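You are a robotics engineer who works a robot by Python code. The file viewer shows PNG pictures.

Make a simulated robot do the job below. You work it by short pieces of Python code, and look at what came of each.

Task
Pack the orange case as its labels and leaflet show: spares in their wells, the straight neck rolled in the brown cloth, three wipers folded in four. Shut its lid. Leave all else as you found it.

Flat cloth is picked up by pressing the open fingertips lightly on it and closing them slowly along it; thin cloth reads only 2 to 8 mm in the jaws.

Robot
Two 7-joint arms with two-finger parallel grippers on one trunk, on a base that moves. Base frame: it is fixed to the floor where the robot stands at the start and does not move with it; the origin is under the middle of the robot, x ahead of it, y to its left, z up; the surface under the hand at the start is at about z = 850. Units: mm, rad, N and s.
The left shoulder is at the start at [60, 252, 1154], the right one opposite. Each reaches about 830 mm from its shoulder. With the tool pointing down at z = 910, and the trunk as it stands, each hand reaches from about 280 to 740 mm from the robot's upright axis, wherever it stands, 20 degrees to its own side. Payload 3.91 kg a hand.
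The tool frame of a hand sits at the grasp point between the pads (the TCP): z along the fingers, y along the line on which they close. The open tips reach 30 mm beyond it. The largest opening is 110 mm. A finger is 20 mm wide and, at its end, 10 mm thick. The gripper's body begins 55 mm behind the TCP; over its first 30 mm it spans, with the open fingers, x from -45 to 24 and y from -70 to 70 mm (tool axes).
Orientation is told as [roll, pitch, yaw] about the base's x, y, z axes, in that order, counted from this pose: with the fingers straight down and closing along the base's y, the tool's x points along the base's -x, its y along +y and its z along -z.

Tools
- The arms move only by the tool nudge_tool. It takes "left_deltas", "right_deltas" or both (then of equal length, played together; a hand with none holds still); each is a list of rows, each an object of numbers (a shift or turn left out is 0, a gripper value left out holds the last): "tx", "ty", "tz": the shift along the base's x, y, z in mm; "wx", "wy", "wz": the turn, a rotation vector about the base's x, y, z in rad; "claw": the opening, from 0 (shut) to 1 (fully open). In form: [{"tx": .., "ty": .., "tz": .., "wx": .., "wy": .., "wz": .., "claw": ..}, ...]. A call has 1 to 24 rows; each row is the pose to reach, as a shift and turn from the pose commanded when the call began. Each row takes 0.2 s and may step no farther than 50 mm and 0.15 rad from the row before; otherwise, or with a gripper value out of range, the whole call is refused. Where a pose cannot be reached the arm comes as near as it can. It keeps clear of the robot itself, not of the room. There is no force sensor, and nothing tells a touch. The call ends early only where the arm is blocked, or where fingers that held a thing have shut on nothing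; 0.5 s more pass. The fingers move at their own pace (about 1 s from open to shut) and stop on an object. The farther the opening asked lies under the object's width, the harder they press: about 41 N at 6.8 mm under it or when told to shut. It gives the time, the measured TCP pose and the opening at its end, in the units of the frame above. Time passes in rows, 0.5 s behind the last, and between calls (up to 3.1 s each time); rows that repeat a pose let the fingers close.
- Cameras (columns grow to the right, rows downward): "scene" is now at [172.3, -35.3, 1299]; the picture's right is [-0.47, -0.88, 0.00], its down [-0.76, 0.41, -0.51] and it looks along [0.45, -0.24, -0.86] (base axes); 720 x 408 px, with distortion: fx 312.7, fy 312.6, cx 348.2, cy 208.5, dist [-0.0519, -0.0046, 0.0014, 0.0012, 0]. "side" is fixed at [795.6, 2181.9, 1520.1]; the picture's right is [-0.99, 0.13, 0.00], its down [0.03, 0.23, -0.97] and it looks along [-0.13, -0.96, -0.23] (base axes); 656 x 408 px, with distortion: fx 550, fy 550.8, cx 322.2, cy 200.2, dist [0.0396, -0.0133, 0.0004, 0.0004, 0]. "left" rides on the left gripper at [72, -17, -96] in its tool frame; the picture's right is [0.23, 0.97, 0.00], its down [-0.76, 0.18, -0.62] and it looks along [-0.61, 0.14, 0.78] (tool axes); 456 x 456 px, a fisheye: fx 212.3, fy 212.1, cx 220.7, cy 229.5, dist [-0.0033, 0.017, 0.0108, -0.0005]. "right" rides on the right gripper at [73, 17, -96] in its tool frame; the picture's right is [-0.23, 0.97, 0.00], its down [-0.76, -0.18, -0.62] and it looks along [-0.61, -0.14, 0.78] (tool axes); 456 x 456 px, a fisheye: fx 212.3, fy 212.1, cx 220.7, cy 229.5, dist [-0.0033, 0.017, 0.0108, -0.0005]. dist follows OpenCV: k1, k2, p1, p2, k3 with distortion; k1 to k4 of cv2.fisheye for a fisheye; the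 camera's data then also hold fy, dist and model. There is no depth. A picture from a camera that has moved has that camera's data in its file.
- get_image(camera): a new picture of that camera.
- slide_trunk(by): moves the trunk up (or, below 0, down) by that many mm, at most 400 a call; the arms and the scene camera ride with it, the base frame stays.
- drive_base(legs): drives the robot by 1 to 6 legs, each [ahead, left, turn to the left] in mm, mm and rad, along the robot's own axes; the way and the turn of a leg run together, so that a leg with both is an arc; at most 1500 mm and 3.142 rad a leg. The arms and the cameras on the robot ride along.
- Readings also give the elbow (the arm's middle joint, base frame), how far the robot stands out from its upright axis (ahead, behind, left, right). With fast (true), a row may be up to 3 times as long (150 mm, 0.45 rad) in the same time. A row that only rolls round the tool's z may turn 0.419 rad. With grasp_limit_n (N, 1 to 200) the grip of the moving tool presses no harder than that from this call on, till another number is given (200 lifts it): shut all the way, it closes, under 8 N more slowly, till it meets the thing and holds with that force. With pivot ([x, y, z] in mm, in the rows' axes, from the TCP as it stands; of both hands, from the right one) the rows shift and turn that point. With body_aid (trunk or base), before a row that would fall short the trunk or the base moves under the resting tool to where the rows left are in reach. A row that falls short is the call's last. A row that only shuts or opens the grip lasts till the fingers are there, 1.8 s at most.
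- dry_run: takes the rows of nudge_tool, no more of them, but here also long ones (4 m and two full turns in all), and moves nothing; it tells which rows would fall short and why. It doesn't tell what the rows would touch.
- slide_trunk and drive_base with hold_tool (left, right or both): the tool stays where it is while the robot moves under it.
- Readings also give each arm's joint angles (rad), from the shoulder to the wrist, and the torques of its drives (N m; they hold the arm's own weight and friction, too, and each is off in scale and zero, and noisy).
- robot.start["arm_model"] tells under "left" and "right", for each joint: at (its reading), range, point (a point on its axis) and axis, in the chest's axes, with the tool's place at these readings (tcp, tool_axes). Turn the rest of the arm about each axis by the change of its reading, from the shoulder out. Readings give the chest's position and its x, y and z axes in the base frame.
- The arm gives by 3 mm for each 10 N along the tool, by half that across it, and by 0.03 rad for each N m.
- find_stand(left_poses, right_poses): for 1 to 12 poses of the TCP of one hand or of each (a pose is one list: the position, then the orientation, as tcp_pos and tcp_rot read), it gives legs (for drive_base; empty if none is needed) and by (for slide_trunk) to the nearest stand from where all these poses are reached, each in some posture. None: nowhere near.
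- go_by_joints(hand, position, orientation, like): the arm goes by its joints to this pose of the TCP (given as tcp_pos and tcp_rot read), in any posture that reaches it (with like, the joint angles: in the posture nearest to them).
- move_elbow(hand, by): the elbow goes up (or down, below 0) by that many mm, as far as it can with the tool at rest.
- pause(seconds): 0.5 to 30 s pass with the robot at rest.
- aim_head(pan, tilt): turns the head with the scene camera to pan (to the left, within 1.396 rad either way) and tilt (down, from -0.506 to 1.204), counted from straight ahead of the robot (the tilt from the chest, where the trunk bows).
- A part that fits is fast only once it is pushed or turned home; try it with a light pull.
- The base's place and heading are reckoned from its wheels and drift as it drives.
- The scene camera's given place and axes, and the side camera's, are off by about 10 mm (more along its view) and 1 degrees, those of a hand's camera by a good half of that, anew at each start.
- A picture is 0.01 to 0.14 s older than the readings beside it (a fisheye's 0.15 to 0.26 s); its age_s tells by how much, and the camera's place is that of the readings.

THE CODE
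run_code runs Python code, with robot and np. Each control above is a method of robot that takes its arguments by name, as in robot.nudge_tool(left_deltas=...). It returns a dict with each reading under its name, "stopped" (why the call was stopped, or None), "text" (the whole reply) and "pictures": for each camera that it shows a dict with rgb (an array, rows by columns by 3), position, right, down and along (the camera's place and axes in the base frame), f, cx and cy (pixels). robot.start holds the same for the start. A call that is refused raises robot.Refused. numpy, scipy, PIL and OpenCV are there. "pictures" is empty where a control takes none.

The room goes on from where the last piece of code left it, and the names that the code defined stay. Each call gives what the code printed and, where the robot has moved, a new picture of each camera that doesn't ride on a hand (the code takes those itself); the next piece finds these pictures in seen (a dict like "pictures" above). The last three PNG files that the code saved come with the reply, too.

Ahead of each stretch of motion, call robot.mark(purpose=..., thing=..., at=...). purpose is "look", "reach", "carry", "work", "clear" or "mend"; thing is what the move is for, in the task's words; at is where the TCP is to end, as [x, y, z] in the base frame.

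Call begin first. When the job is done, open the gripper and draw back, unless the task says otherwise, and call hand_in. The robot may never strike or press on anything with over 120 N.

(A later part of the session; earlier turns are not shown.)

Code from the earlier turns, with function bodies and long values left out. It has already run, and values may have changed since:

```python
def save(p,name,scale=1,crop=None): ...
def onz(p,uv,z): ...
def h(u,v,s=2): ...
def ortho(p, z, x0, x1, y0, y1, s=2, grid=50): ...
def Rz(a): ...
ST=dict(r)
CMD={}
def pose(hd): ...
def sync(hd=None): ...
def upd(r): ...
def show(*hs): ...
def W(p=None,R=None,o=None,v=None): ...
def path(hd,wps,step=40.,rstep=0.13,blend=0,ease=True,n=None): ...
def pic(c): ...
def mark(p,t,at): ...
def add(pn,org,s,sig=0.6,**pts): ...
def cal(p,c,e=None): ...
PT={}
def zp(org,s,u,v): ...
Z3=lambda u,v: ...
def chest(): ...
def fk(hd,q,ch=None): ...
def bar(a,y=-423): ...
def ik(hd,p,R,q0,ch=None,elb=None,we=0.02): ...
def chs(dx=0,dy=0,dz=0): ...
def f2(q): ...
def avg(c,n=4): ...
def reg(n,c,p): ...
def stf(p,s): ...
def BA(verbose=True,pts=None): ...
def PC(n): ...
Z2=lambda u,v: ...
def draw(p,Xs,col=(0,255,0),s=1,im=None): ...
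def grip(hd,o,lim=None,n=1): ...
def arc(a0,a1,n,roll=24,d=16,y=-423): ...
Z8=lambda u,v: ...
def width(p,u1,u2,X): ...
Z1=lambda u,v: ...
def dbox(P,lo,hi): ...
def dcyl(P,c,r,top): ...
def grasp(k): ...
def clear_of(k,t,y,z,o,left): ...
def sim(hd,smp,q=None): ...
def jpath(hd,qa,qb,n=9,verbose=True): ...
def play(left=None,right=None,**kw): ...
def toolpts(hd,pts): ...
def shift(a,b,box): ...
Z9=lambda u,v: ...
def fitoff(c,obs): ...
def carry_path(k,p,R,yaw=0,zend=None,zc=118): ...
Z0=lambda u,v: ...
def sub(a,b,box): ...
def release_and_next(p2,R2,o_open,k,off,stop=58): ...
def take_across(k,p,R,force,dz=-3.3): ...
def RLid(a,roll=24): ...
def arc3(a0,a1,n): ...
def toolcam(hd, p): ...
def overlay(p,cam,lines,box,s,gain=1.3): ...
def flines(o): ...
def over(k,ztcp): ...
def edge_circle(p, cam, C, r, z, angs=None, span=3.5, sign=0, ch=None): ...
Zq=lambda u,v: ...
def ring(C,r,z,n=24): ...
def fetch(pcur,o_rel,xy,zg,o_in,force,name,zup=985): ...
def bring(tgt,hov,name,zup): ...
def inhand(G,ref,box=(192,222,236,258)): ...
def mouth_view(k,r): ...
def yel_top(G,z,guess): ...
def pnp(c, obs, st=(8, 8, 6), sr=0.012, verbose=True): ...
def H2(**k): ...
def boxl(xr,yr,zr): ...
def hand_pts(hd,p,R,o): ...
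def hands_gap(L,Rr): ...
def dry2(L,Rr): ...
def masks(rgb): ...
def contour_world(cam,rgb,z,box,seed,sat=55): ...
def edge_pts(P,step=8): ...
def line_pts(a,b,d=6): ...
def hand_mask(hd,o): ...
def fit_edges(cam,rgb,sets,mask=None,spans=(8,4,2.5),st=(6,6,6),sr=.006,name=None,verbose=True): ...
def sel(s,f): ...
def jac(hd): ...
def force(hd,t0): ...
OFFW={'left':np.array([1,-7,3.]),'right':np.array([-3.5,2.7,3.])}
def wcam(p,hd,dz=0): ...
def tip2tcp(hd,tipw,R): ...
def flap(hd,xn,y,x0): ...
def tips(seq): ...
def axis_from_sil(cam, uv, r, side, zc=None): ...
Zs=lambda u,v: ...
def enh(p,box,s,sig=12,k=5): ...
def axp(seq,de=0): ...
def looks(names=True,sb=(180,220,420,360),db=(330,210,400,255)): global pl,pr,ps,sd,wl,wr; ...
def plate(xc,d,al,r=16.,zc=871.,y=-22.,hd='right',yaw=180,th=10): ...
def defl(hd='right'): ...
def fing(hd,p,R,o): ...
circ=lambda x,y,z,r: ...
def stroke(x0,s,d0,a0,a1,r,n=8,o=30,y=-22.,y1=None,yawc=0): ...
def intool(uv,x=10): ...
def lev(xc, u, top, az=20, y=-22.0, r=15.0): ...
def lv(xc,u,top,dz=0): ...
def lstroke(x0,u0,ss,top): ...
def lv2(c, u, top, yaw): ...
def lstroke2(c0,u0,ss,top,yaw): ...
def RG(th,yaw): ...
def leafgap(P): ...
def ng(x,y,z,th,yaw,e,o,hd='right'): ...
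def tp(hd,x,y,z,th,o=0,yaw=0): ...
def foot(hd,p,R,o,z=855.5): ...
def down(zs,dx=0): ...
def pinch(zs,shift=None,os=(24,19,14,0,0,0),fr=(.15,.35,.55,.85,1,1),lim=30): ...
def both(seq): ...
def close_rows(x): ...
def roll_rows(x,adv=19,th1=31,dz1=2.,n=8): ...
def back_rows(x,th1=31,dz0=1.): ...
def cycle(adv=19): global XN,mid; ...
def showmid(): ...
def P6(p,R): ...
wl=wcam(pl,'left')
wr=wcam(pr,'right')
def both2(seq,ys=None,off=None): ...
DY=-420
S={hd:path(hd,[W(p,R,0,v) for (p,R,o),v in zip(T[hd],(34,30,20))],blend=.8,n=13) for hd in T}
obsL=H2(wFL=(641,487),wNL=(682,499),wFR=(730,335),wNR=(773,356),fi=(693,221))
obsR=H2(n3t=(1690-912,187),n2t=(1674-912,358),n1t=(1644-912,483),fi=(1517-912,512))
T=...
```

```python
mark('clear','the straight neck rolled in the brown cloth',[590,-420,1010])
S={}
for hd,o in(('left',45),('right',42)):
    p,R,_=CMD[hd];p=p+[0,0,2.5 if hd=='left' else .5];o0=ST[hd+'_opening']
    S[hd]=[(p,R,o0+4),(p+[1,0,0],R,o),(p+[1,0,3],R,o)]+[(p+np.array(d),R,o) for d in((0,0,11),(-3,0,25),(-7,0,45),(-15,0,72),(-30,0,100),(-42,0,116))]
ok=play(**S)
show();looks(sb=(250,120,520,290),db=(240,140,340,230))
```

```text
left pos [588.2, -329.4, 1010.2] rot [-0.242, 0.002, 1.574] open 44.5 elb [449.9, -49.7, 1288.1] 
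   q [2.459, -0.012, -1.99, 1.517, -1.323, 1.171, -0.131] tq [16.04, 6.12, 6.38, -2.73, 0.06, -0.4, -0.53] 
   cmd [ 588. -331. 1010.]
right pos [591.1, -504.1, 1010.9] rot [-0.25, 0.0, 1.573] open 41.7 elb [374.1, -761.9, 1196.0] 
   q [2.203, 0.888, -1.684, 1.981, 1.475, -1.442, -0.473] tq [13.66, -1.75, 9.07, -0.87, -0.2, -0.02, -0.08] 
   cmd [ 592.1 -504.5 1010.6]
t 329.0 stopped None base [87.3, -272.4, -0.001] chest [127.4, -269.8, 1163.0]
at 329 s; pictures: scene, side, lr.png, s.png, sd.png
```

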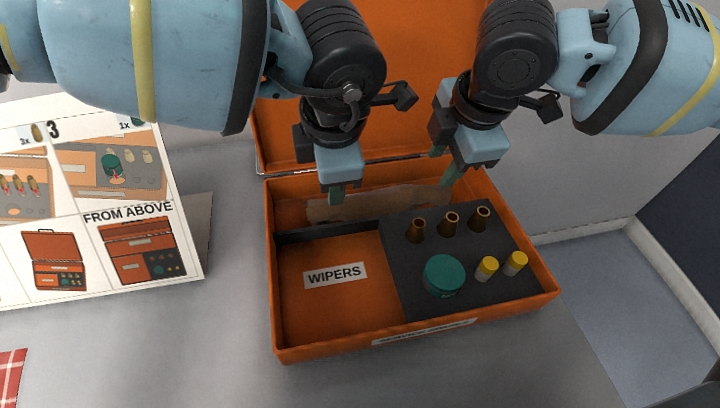

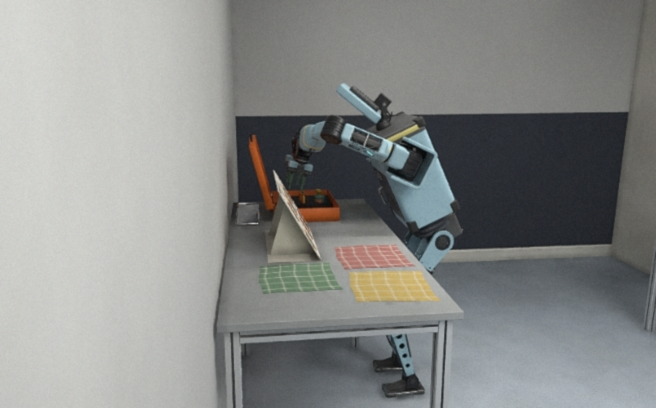

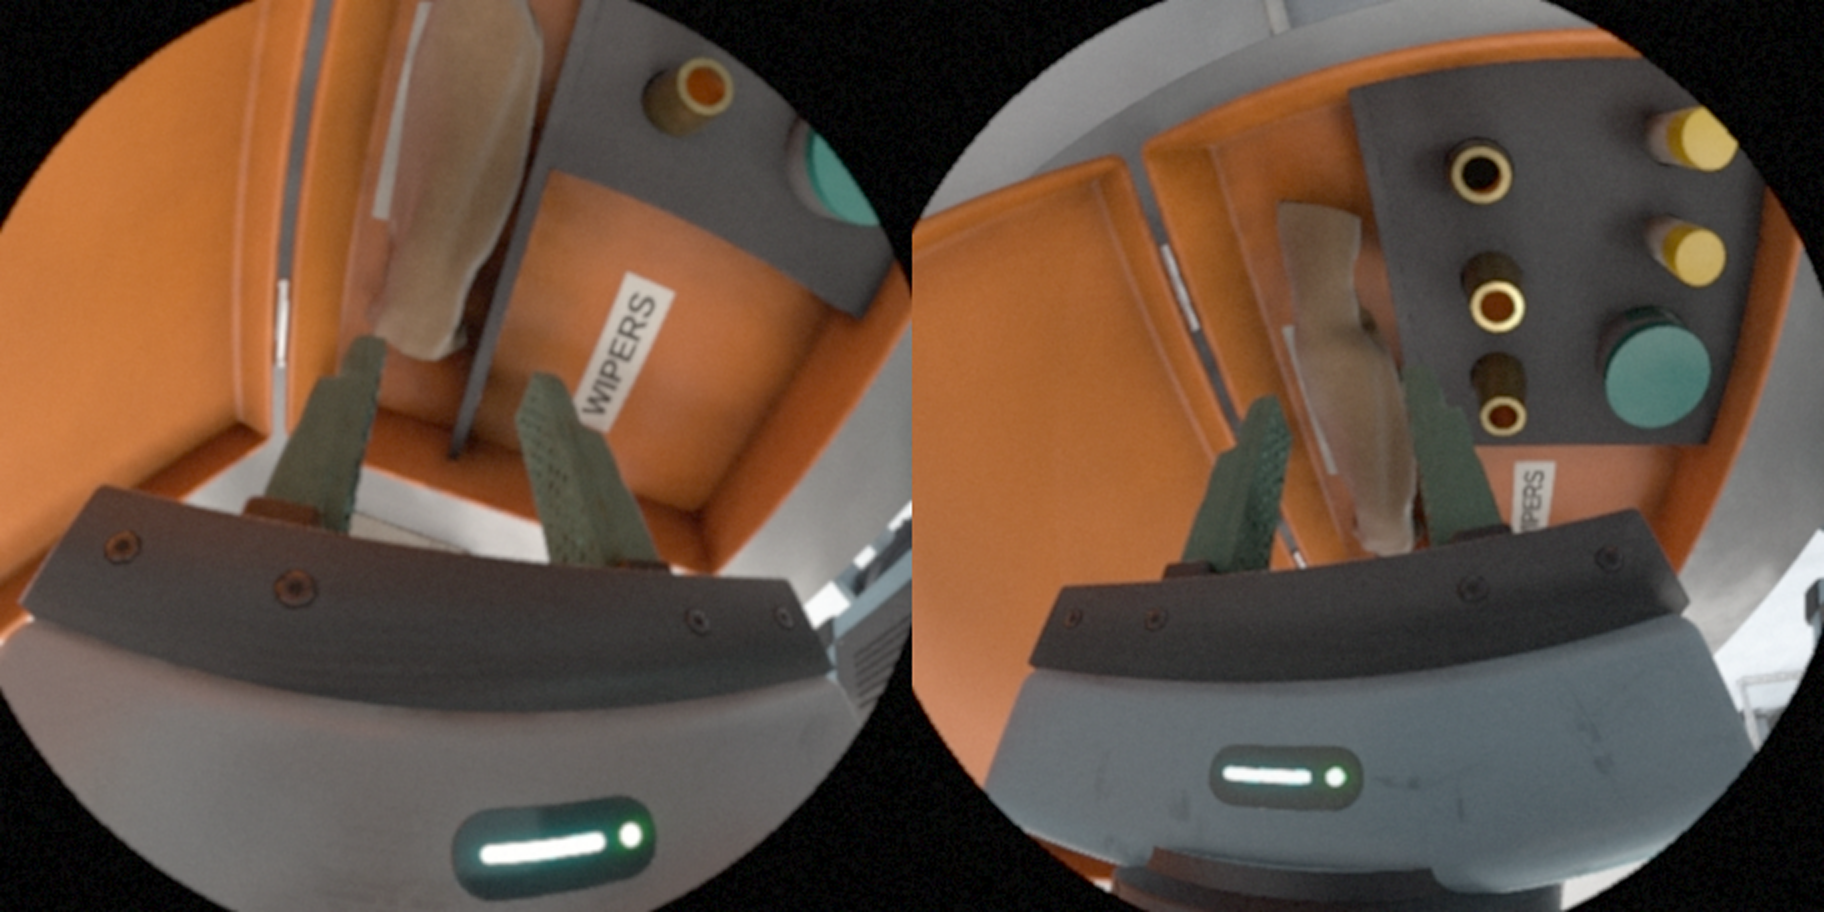

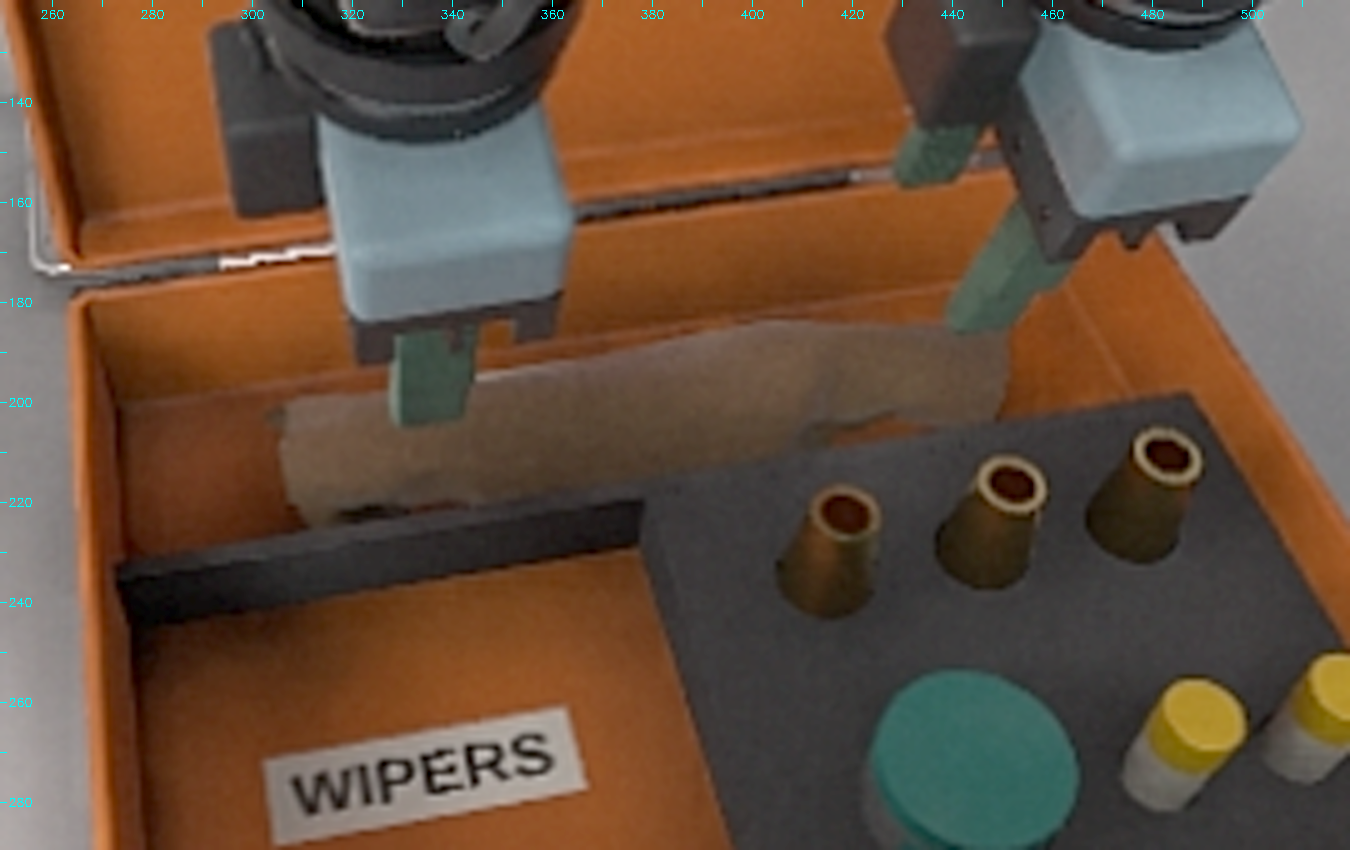

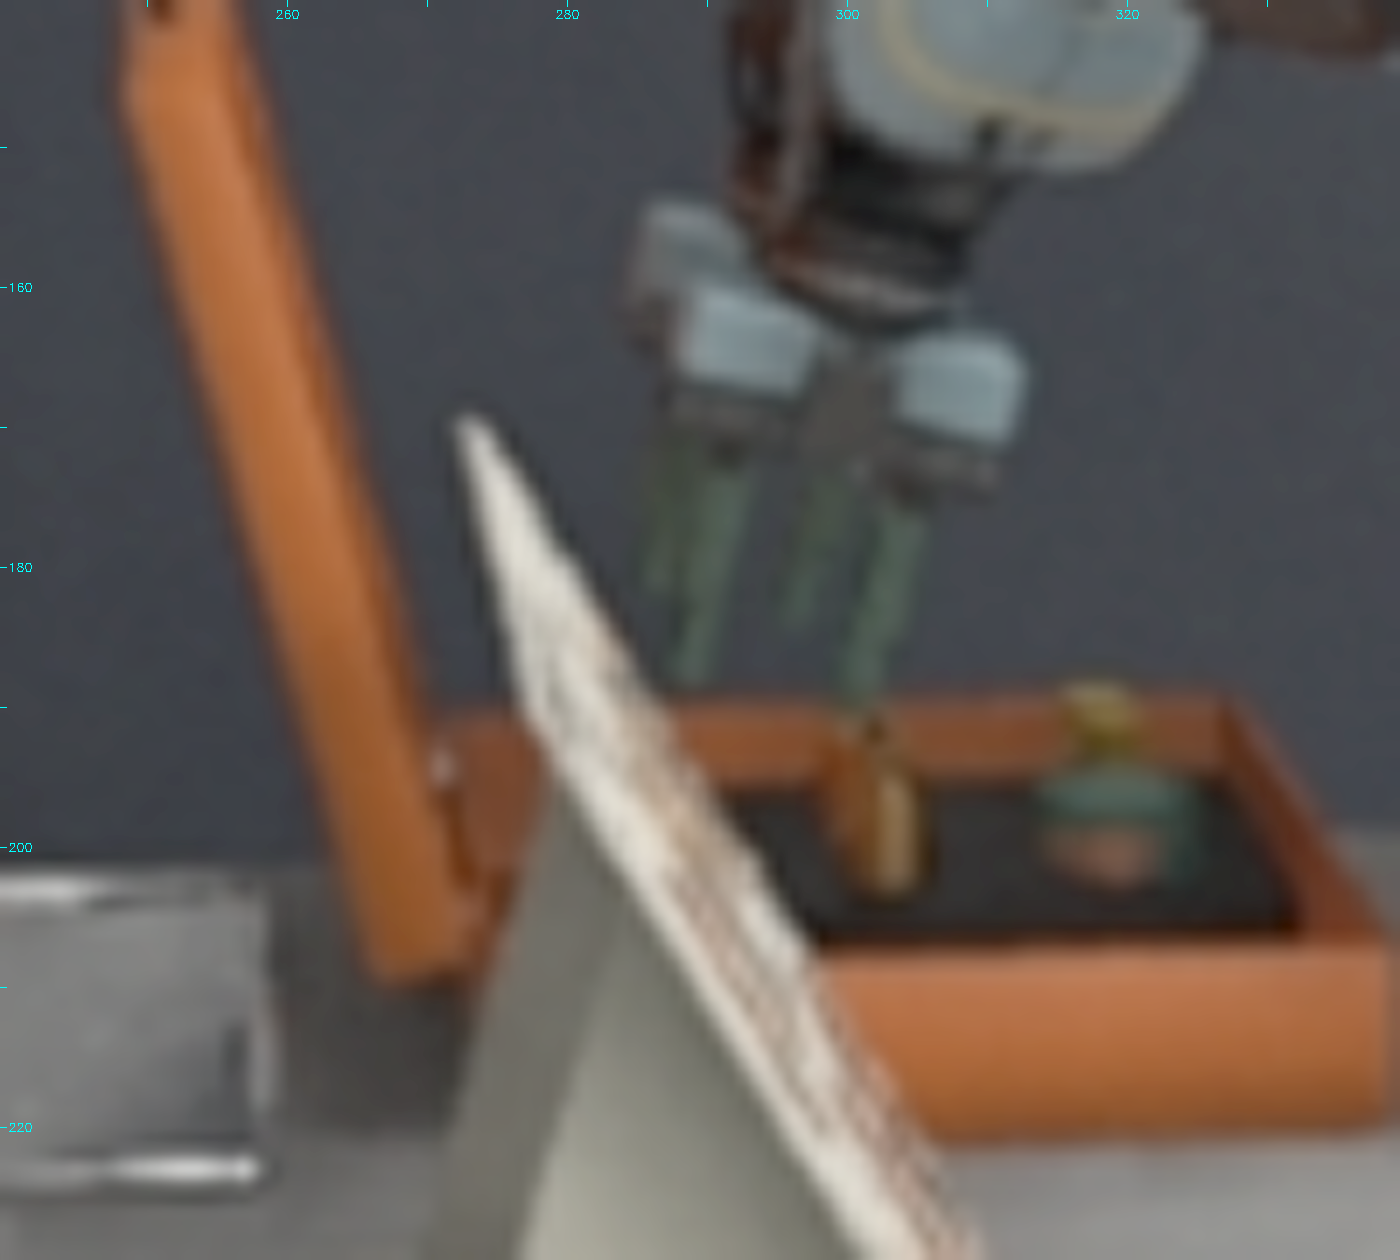

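```python
def ch_at(bx,by,hdg=0):
    c,C=chest();b=ST['robot x, y, heading'];R=Rz(hdg-b[2])
    return np.array([bx,by,0])+R@(c-[b[0],b[1],0]),R@C
qL0=[2.374,0.45,-2.231,2.145,-1.712,0.997,0.108];qR0=[2.028,0.393,-1.831,2.011,1.33,-1.347,0.086]
def tst(hd,x,y,z,th,yaw,ch):
    p,R,_=tp(hd,x,y,z,th,0,yaw);q0=np.array(qL0 if hd=='left' else qR0)
    best=None
    for d in(0,1.5,-1.5):
        q1=q0.copy();q1[6]+=d
        q,e,pts=ik(hd,p,R,q1,ch)
        if best is None or e<best[1]-.1: best=(q,e,pts)
    q,e,pts=best
    print('  ',hd,(x,y,z,th,yaw),'err',round(e,1),'q',q.round(2).tolist(),'elb',pts[3].round().tolist())
for b in[(-50,90),(-50,150)]:
    ch=ch_at(*b);print(b)
    for a in[('left',351,361,855,0,0),('right',351,191,855,0,0),('left',440,150,990,-25,0),('right',440,-20,990,-25,0),('left',320,150,862,-30,0),('right',320,-20,862,-30,0),('right',380,65,855,0,90),('right',380,65,855,0,-90),('right',450,-320,870,-20,0),('right',560,-320,1050,0,0),('right',540,-320,870,25,0)]: tst(*a,ch)
```

```text
(-50, 90)
   left (351, 361, 855, 0, 0) err 0.0 q [2.46, 0.92, -2.41, 2.17, -1.6, 1.03, -0.42] elb [215.0, 596.0, 1230.0]
   right (351, 191, 855, 0, 0) err 0.0 q [1.94, -0.05, -1.74, 1.55, 1.5, -1.4, 0.04] elb [338.0, -114.0, 1126.0]
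   left (440, 150, 990, -25, 0) err 0.0 q [2.58, 0.34, -2.08, 2.04, -1.67, 1.1, 0.12] elb [288.0, 431.0, 1316.0]
   right (440, -20, 990, -25, 0) err 0.0 q [2.26, 0.6, -1.74, 2.1, 1.3, -1.41, -0.03] elb [292.0, -323.0, 1222.0]
   left (320, 150, 862, -30, 0) err 0.0 q [2.23, 0.2, -2.16, 2.38, -2.26, 1.38, 0.77] elb [335.0, 388.0, 1211.0]
   right (320, -20, 862, -30, 0) err 0.0 q [1.97, 0.53, -1.97, 2.47, 0.74, -1.57, 0.47] elb [308.0, -305.0, 1130.0]
   right (380, 65, 855, 0, 90) err 0.0 q [2.08, 0.29, -1.89, 1.8, 1.57, -1.26, -1.64] elb [335.0, -226.0, 1168.0]
   right (380, 65, 855, 0, -90) err 0.0 q [1.9, 0.33, -1.68, 1.8, 1.43, -1.45, 1.49] elb [330.0, -238.0, 1115.0]
   right (450, -320, 870, -20, 0) err 0.0 q [2.07, 1.31, -1.88, 1.94, 1.26, -1.05, -0.85] elb [121.0, -474.0, 1152.0]
   right (560, -320, 1050, 0, 0) err 0.0 q [2.24, 0.76, -1.63, 1.0, 1.66, -1.75, -1.32] elb [264.0, -367.0, 1213.0]
   right (540, -320, 870, 25, 0) err 10.5 q [1.9, 0.34, -1.89, 0.19, 1.83, -1.82, -1.73] elb [329.0, -242.0, 1111.0]
(-50, 150)
   left (351, 361, 855, 0, 0) err 0.0 q [2.41, 0.74, -2.33, 2.17, -1.59, 1.01, -0.25] elb [257.0, 612.0, 1236.0]
   right (351, 191, 855, 0, 0) err 0.0 q [1.96, 0.13, -1.76, 1.74, 1.49, -1.38, 0.05] elb [341.0, -113.0, 1133.0]
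   left (440, 150, 990, -25, 0) err 0.0 q [2.54, 0.17, -2.02, 1.91, -1.62, 1.13, 0.15] elb [301.0, 435.0, 1312.0]
   right (440, -20, 990, -25, 0) err 0.0 q [2.27, 0.79, -1.75, 2.17, 1.29, -1.39, -0.15] elb [257.0, -314.0, 1214.0]
   left (320, 150, 862, -30, 0) err 0.0 q [2.25, 0.01, -2.11, 2.23, -2.14, 1.35, 0.79] elb [336.0, 383.0, 1218.0]
   right (320, -20, 862, -30, 0) err 17.4 q [2.05, 0.73, -2.08, 2.49, 0.7, -1.43, 0.36] elb [274.0, -301.0, 1151.0]
   right (380, 65, 855, 0, 90) err 0.0 q [2.05, 0.47, -1.86, 1.92, 1.51, -1.3, -1.7] elb [317.0, -226.0, 1157.0]
   right (380, 65, 855, 0, -90) err 0.0 q [1.95, 0.49, -1.75, 1.92, 1.45, -1.39, 1.44] elb [314.0, -232.0, 1132.0]
   right (450, -320, 870, -20, 0) err 0.0 q [2.05, 1.39, -1.85, 1.83, 1.34, -1.02, -1.06] elb [96.0, -422.0, 1150.0]
   right (560, -320, 1050, 0, 0) err 0.0 q [2.24, 0.77, -1.64, 0.84, 1.63, -1.75, -1.51] elb [261.0, -310.0, 1212.0]
   right (540, -320, 870, 25, 0) err 25.3 q [1.89, 0.42, -1.76, 0.19, 1.67, -1.8, -1.82] elb [321.0, -210.0, 1113.0]
at 329 s; pictures: none, as the robot has not moved
```

```python
mark('reach','red wiper',[351,276,885])
r=upd(robot.drive_base(legs=[[-137.5,362.3,0.0]]))
sync();show()
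pl=avg('left',4); pr=avg('right',4); ps=avg('scene',6)
im=np.hstack([pl['rgb'],pr['rgb']]);save((255*(im/255.)**(1/1.5)).astype(np.uint8),'lr.png',2)
save(ps['rgb'],'s.png',2)
```

```text
left pos [453.8, 27.8, 1010.3] rot [-0.242, 0.002, 1.569] open 44.5 elb [318.0, 308.1, 1288.0] 
   q [2.459, -0.014, -1.99, 1.518, -1.323, 1.171, -0.129] tq [16.42, 7.0, 6.78, -4.04, 0.07, -0.48, -0.48] 
   cmd [ 453.8   27.8 1010.3]
right pos [456.6, -146.6, 1010.7] rot [-0.25, 0.0, 1.567] open 41.7 elb [239.1, -402.9, 1196.1] 
   q [2.201, 0.888, -1.684, 1.979, 1.475, -1.44, -0.473] tq [13.86, -1.37, 8.81, -0.83, -0.28, 0.0, -0.03] 
   cmd [ 456.6 -146.6 1010.7]
t 333.0 stopped None base [-48.6, 89.1, -0.007] chest [-6.3, 90.0, 1162.9]
at 333 s; pictures: scene, side, lr.png, s.png
```

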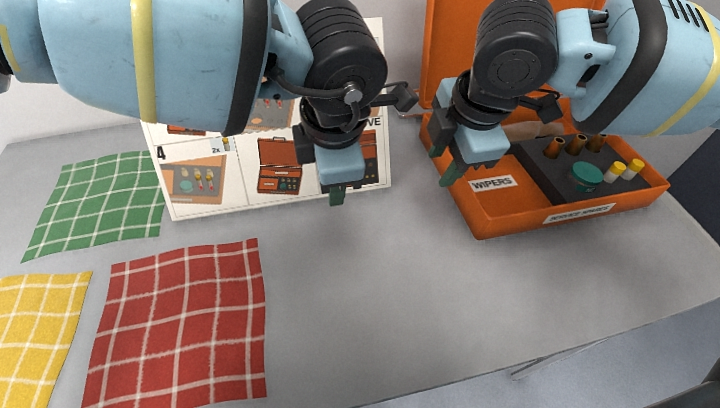

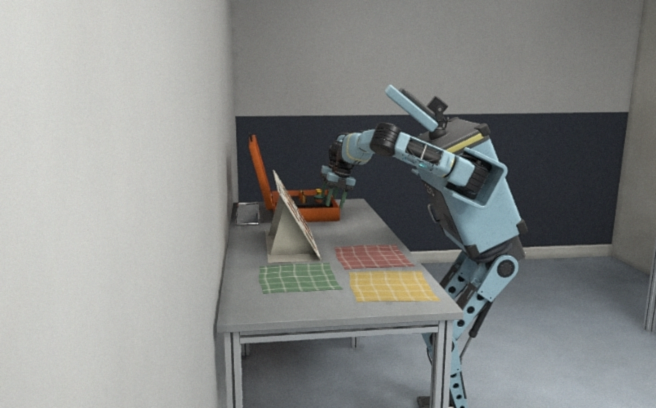

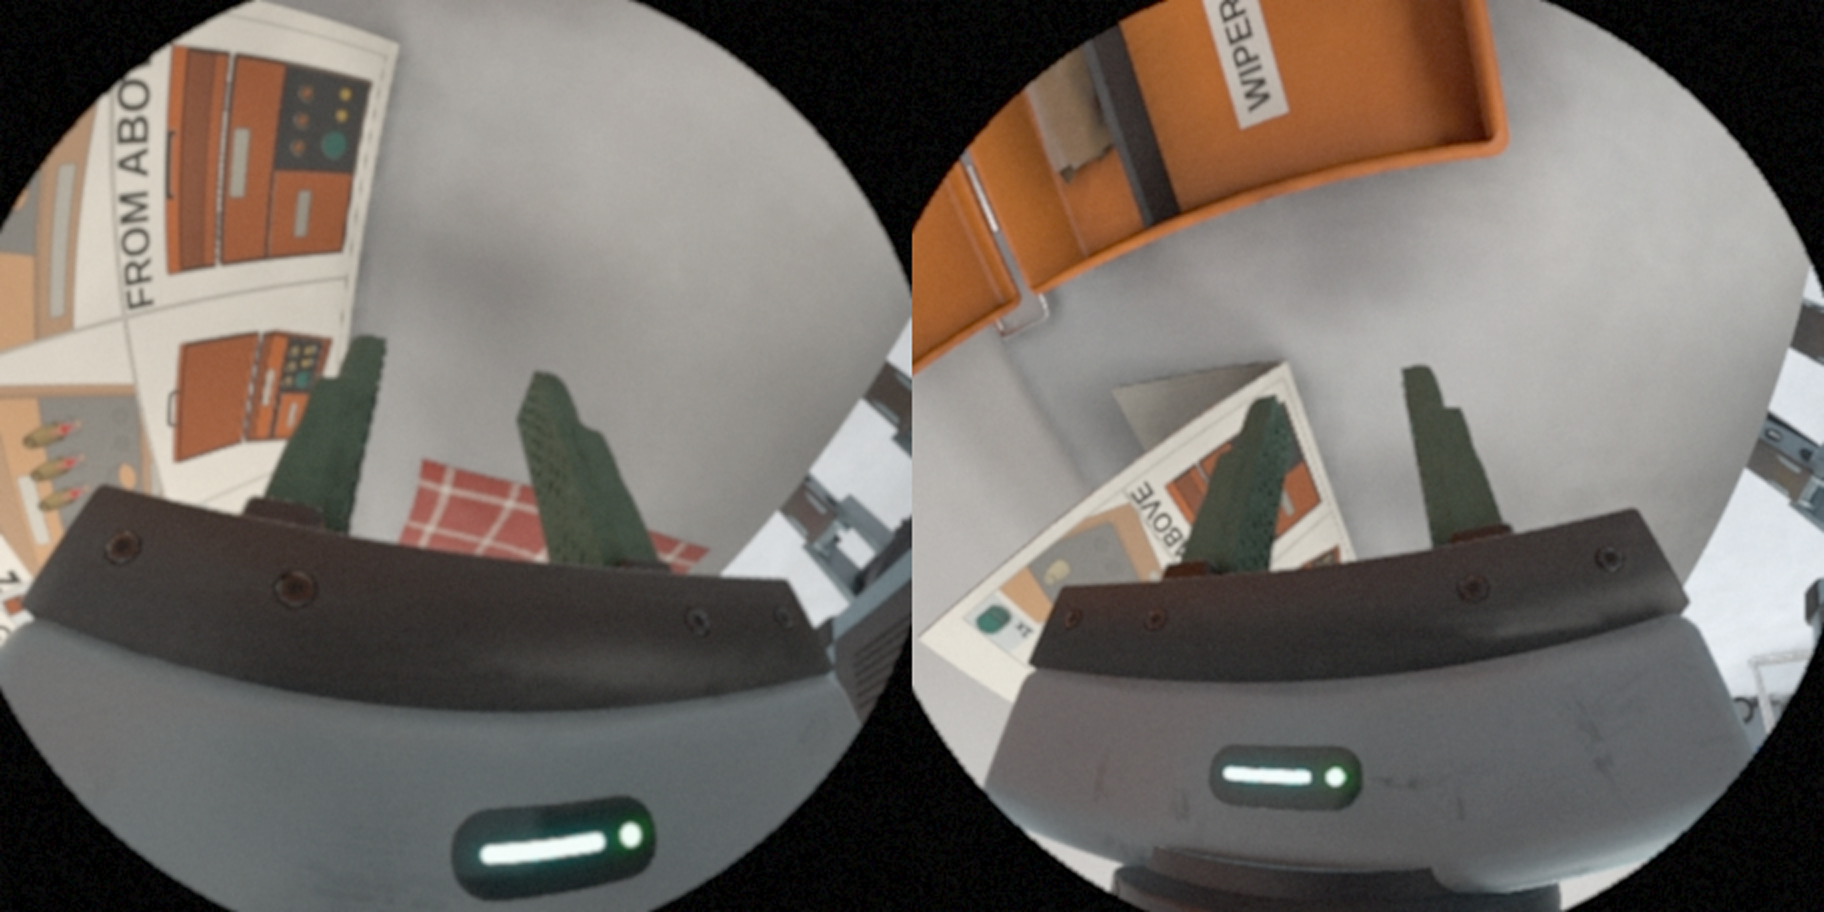

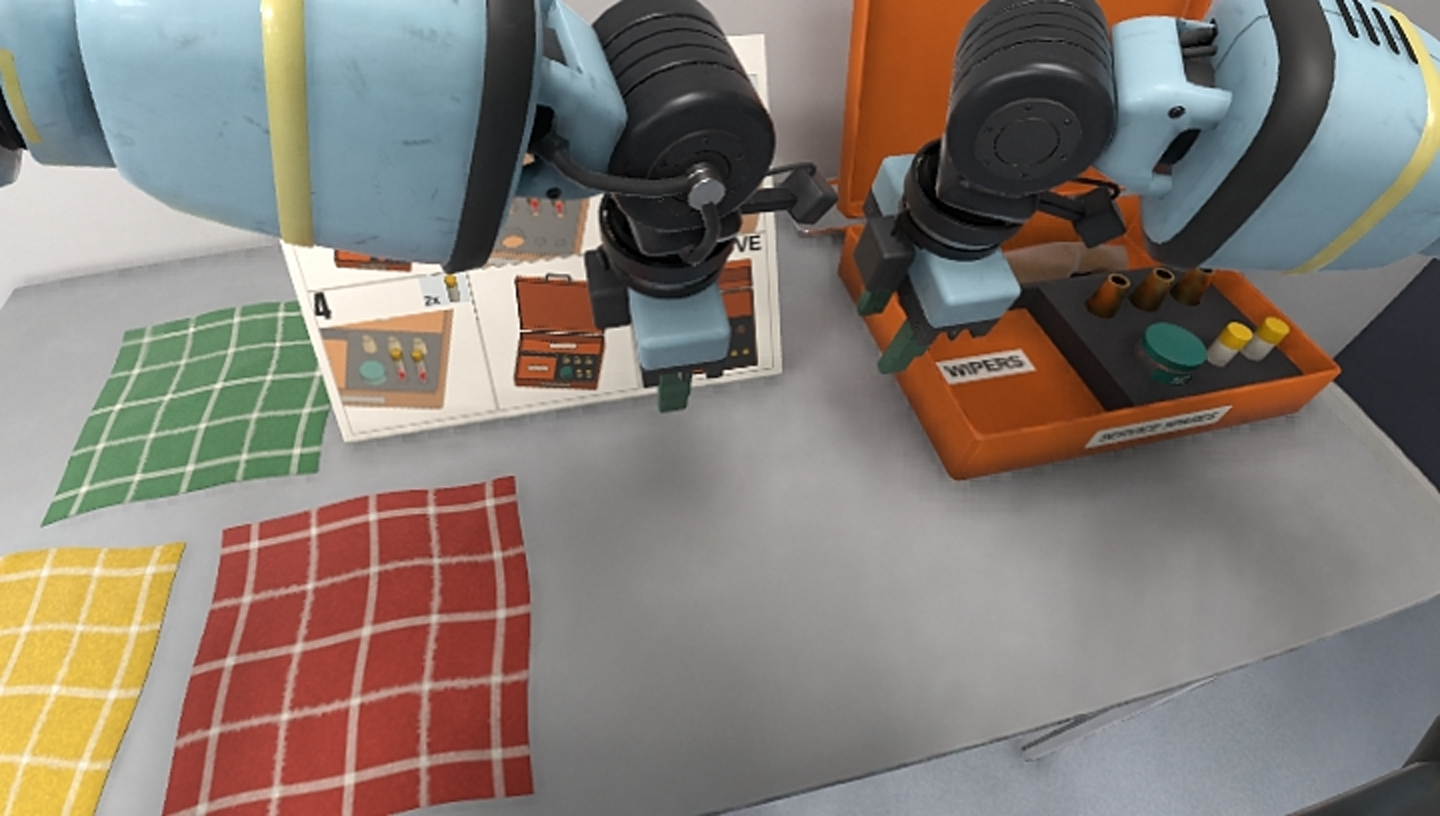

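```python
obsS=H2(lBL=(344,441),lBR=(782,373),rFR=(514,476),rFL=(222,528),gNR=(318,473),gNL=(41,526),yFR=(186,541),cbNL=(957,479),wNL=(948,385),wNR=(1035,371),wFR=(1020,347))
cs=pnp(ps,obsS);cs11=cs
for k in obsS: print(k,np.round(onz(cs,obsS[k],PT[k][2])-PT[k],1))
print('rNR',onz(cs,h(534,794),855))
im=ortho(cs,855,190,800,100,720,2);save(im,'o.png')
obsL=H2(lBR=(399,44),rFR=(422,459));obsR=H2(lBR=(1286-912,362),wFL=(1240-912,129),wNL=(1289-912,113))
wl=wcam(pl,'left');wr=wcam(pr,'right')
for w,obs in((wl,obsL),(wr,obsR)):
    for k in obs: print(k,np.round(onz(w,obs[k],PT[k][2])-PT[k],1))
```

```text
pnp d [ 5.4 -6.2  2.9] rot [-0.69, -0.57, -0.28] res 1.6
lBL [1.  1.6 0. ]
lBR [0.6 0.3 0. ]
rFR [-0.4 -0.1  0. ]
rFL [1.8 1.2 0. ]
gNR [-2.6 -0.2  0. ]
gNL [-0.8 -0.4  0. ]
yFR [ 0.6 -2.   0. ]
cbNL [-1.1 -2.5 -0. ]
wNL [-0.9  0.1  0. ]
wNR [-1.6  2.1  0. ]
wFR [ 2.8 -0.5  0. ]
rNR [227.1 151.2 855. ]
lBR [4.9 4.1 0. ]
rFR [2.  2.6 0. ]
lBR [2.  7.7 0. ]
wFL [-0.1  7.6  0. ]
wNL [-0.1  7.9  0. ]
at 333 s; pictures: o.png
```

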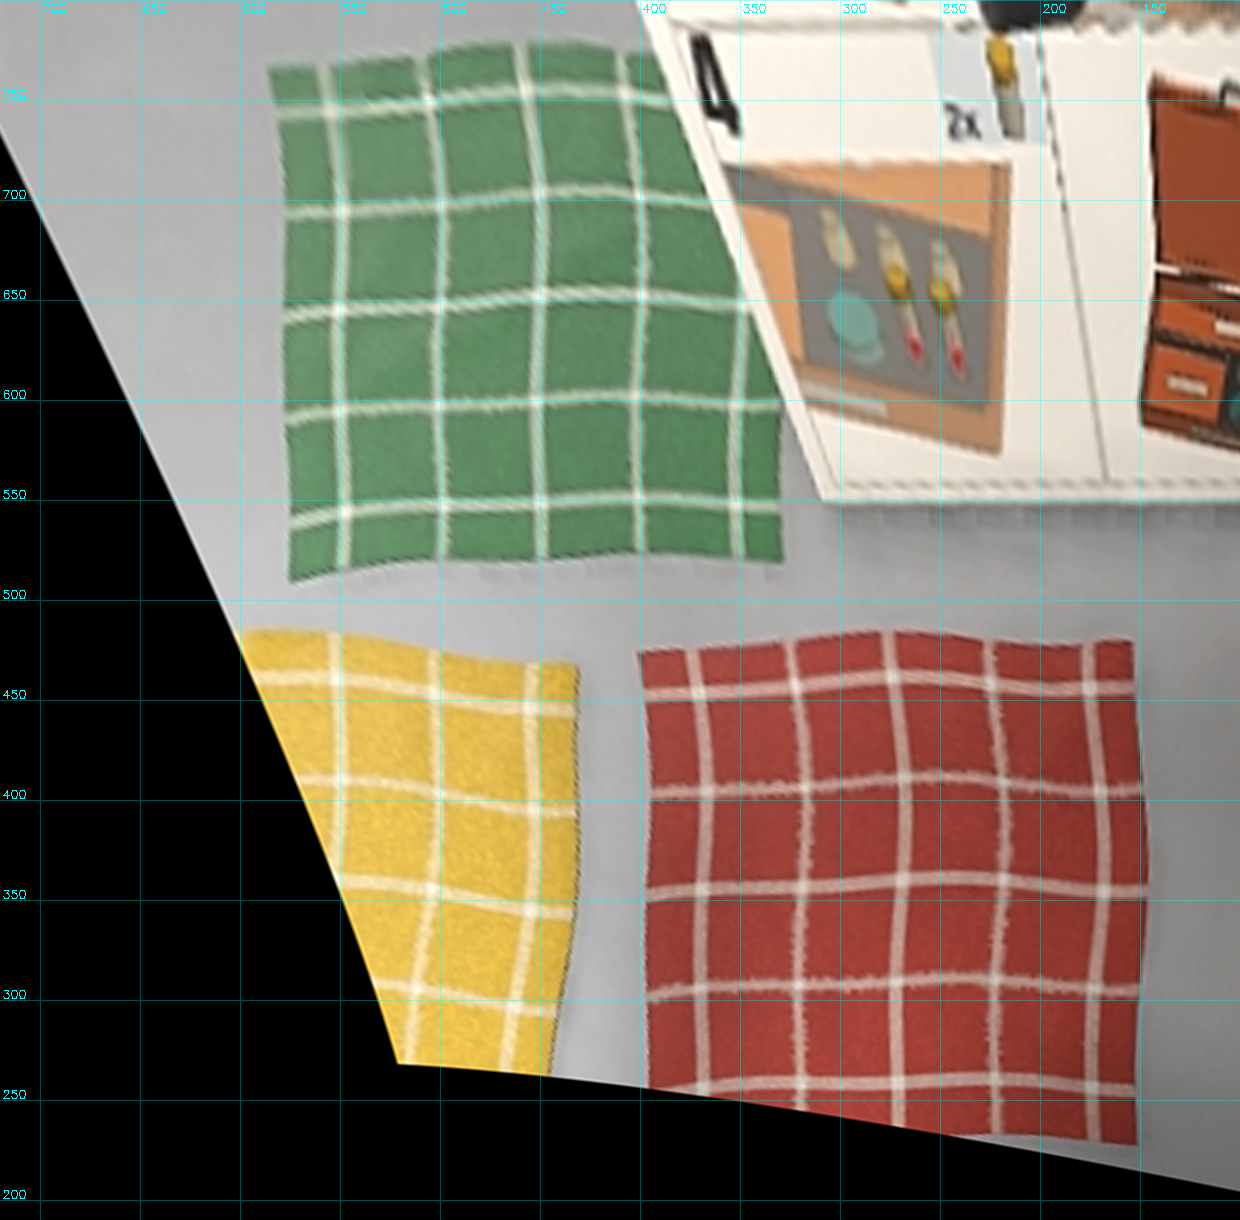

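```python
OFFW['left']=np.array([-2.5,-10.3,3.]);OFFW['right']=np.array([-4.7,-6,1.3])
mark('reach','red wiper',[355,275,885])
def both_paths(T,vs,blend=.8):
    # T: {hd:[(p,R,o),..]}; same number of samples for both hands
    S={hd:path(hd,[W(p,R,o,v) for (p,R,o),v in zip(T[hd],vs)],blend=blend) for hd in T}
    n=max(len(v) for v in S.values())
    return {hd:path(hd,[W(p,R,o,v) for (p,R,o),v in zip(T[hd],vs)],blend=blend,n=n) for hd in T}
G={'left':(353,358),'right':(354,188)}
T={hd:[tp(hd,x+10,y-25,930,0,28),tp(hd,x,y,892,0,28)] for hd,(x,y) in G.items()}
S=both_paths(T,(44,30))
print(len(S['left']),hands_gap(S['left'],S['right']),[leafgap(hand_pts('left',*s)) for s in S['left']])
t=dry2(S['left'],S['right']);print(t)
if 'every row' in t:
    play(**S);show();looks(sb=(60,200,330,408),db=(320,200,430,280))
    save(np.hstack([ortho(w|{'rgb':enh(w['rgb']) if False else w['rgb']},855.5,210,500,G[hd][1]-100,G[hd][1]+60,4,grid=25) for hd,w in(('left',wl),('right',wr))]),'s.png')
```

```text
11 [23, 23, 23, 22, 22, 22, 22, 22, 22, 22, 22] [121, 128, 134, 140, 146, 153, 159, 166, 185, 211, 207]
every row is in reach
left pos [356.2, 367.8, 918.8] rot [-0.005, 0.001, 1.572] open 29.6 elb [198.9, 614.9, 1208.8] 
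   q [2.389, 1.038, -2.175, 2.196, -1.578, 1.236, -0.461] tq [12.05, -0.72, 7.16, -0.1, 0.32, -0.48, -0.39] 
   cmd [355.5 368.3 919. ]
right pos [358.5, 194.2, 920.7] rot [0.002, 0.004, 1.569] open 27.7 elb [341.1, -111.1, 1150.0] 
   q [2.009, -0.072, -1.7, 1.545, 1.574, -1.445, 0.04] tq [15.34, 0.49, 8.61, 0.1, -0.03, -0.1, -0.09] 
   cmd [358.7 194.  920.7]
t 336.2 stopped None base [-48.7, 89.2, -0.007] chest [-6.1, 89.7, 1162.6]
at 336 s; pictures: scene, side, lr.png, sd.png, s.png
```

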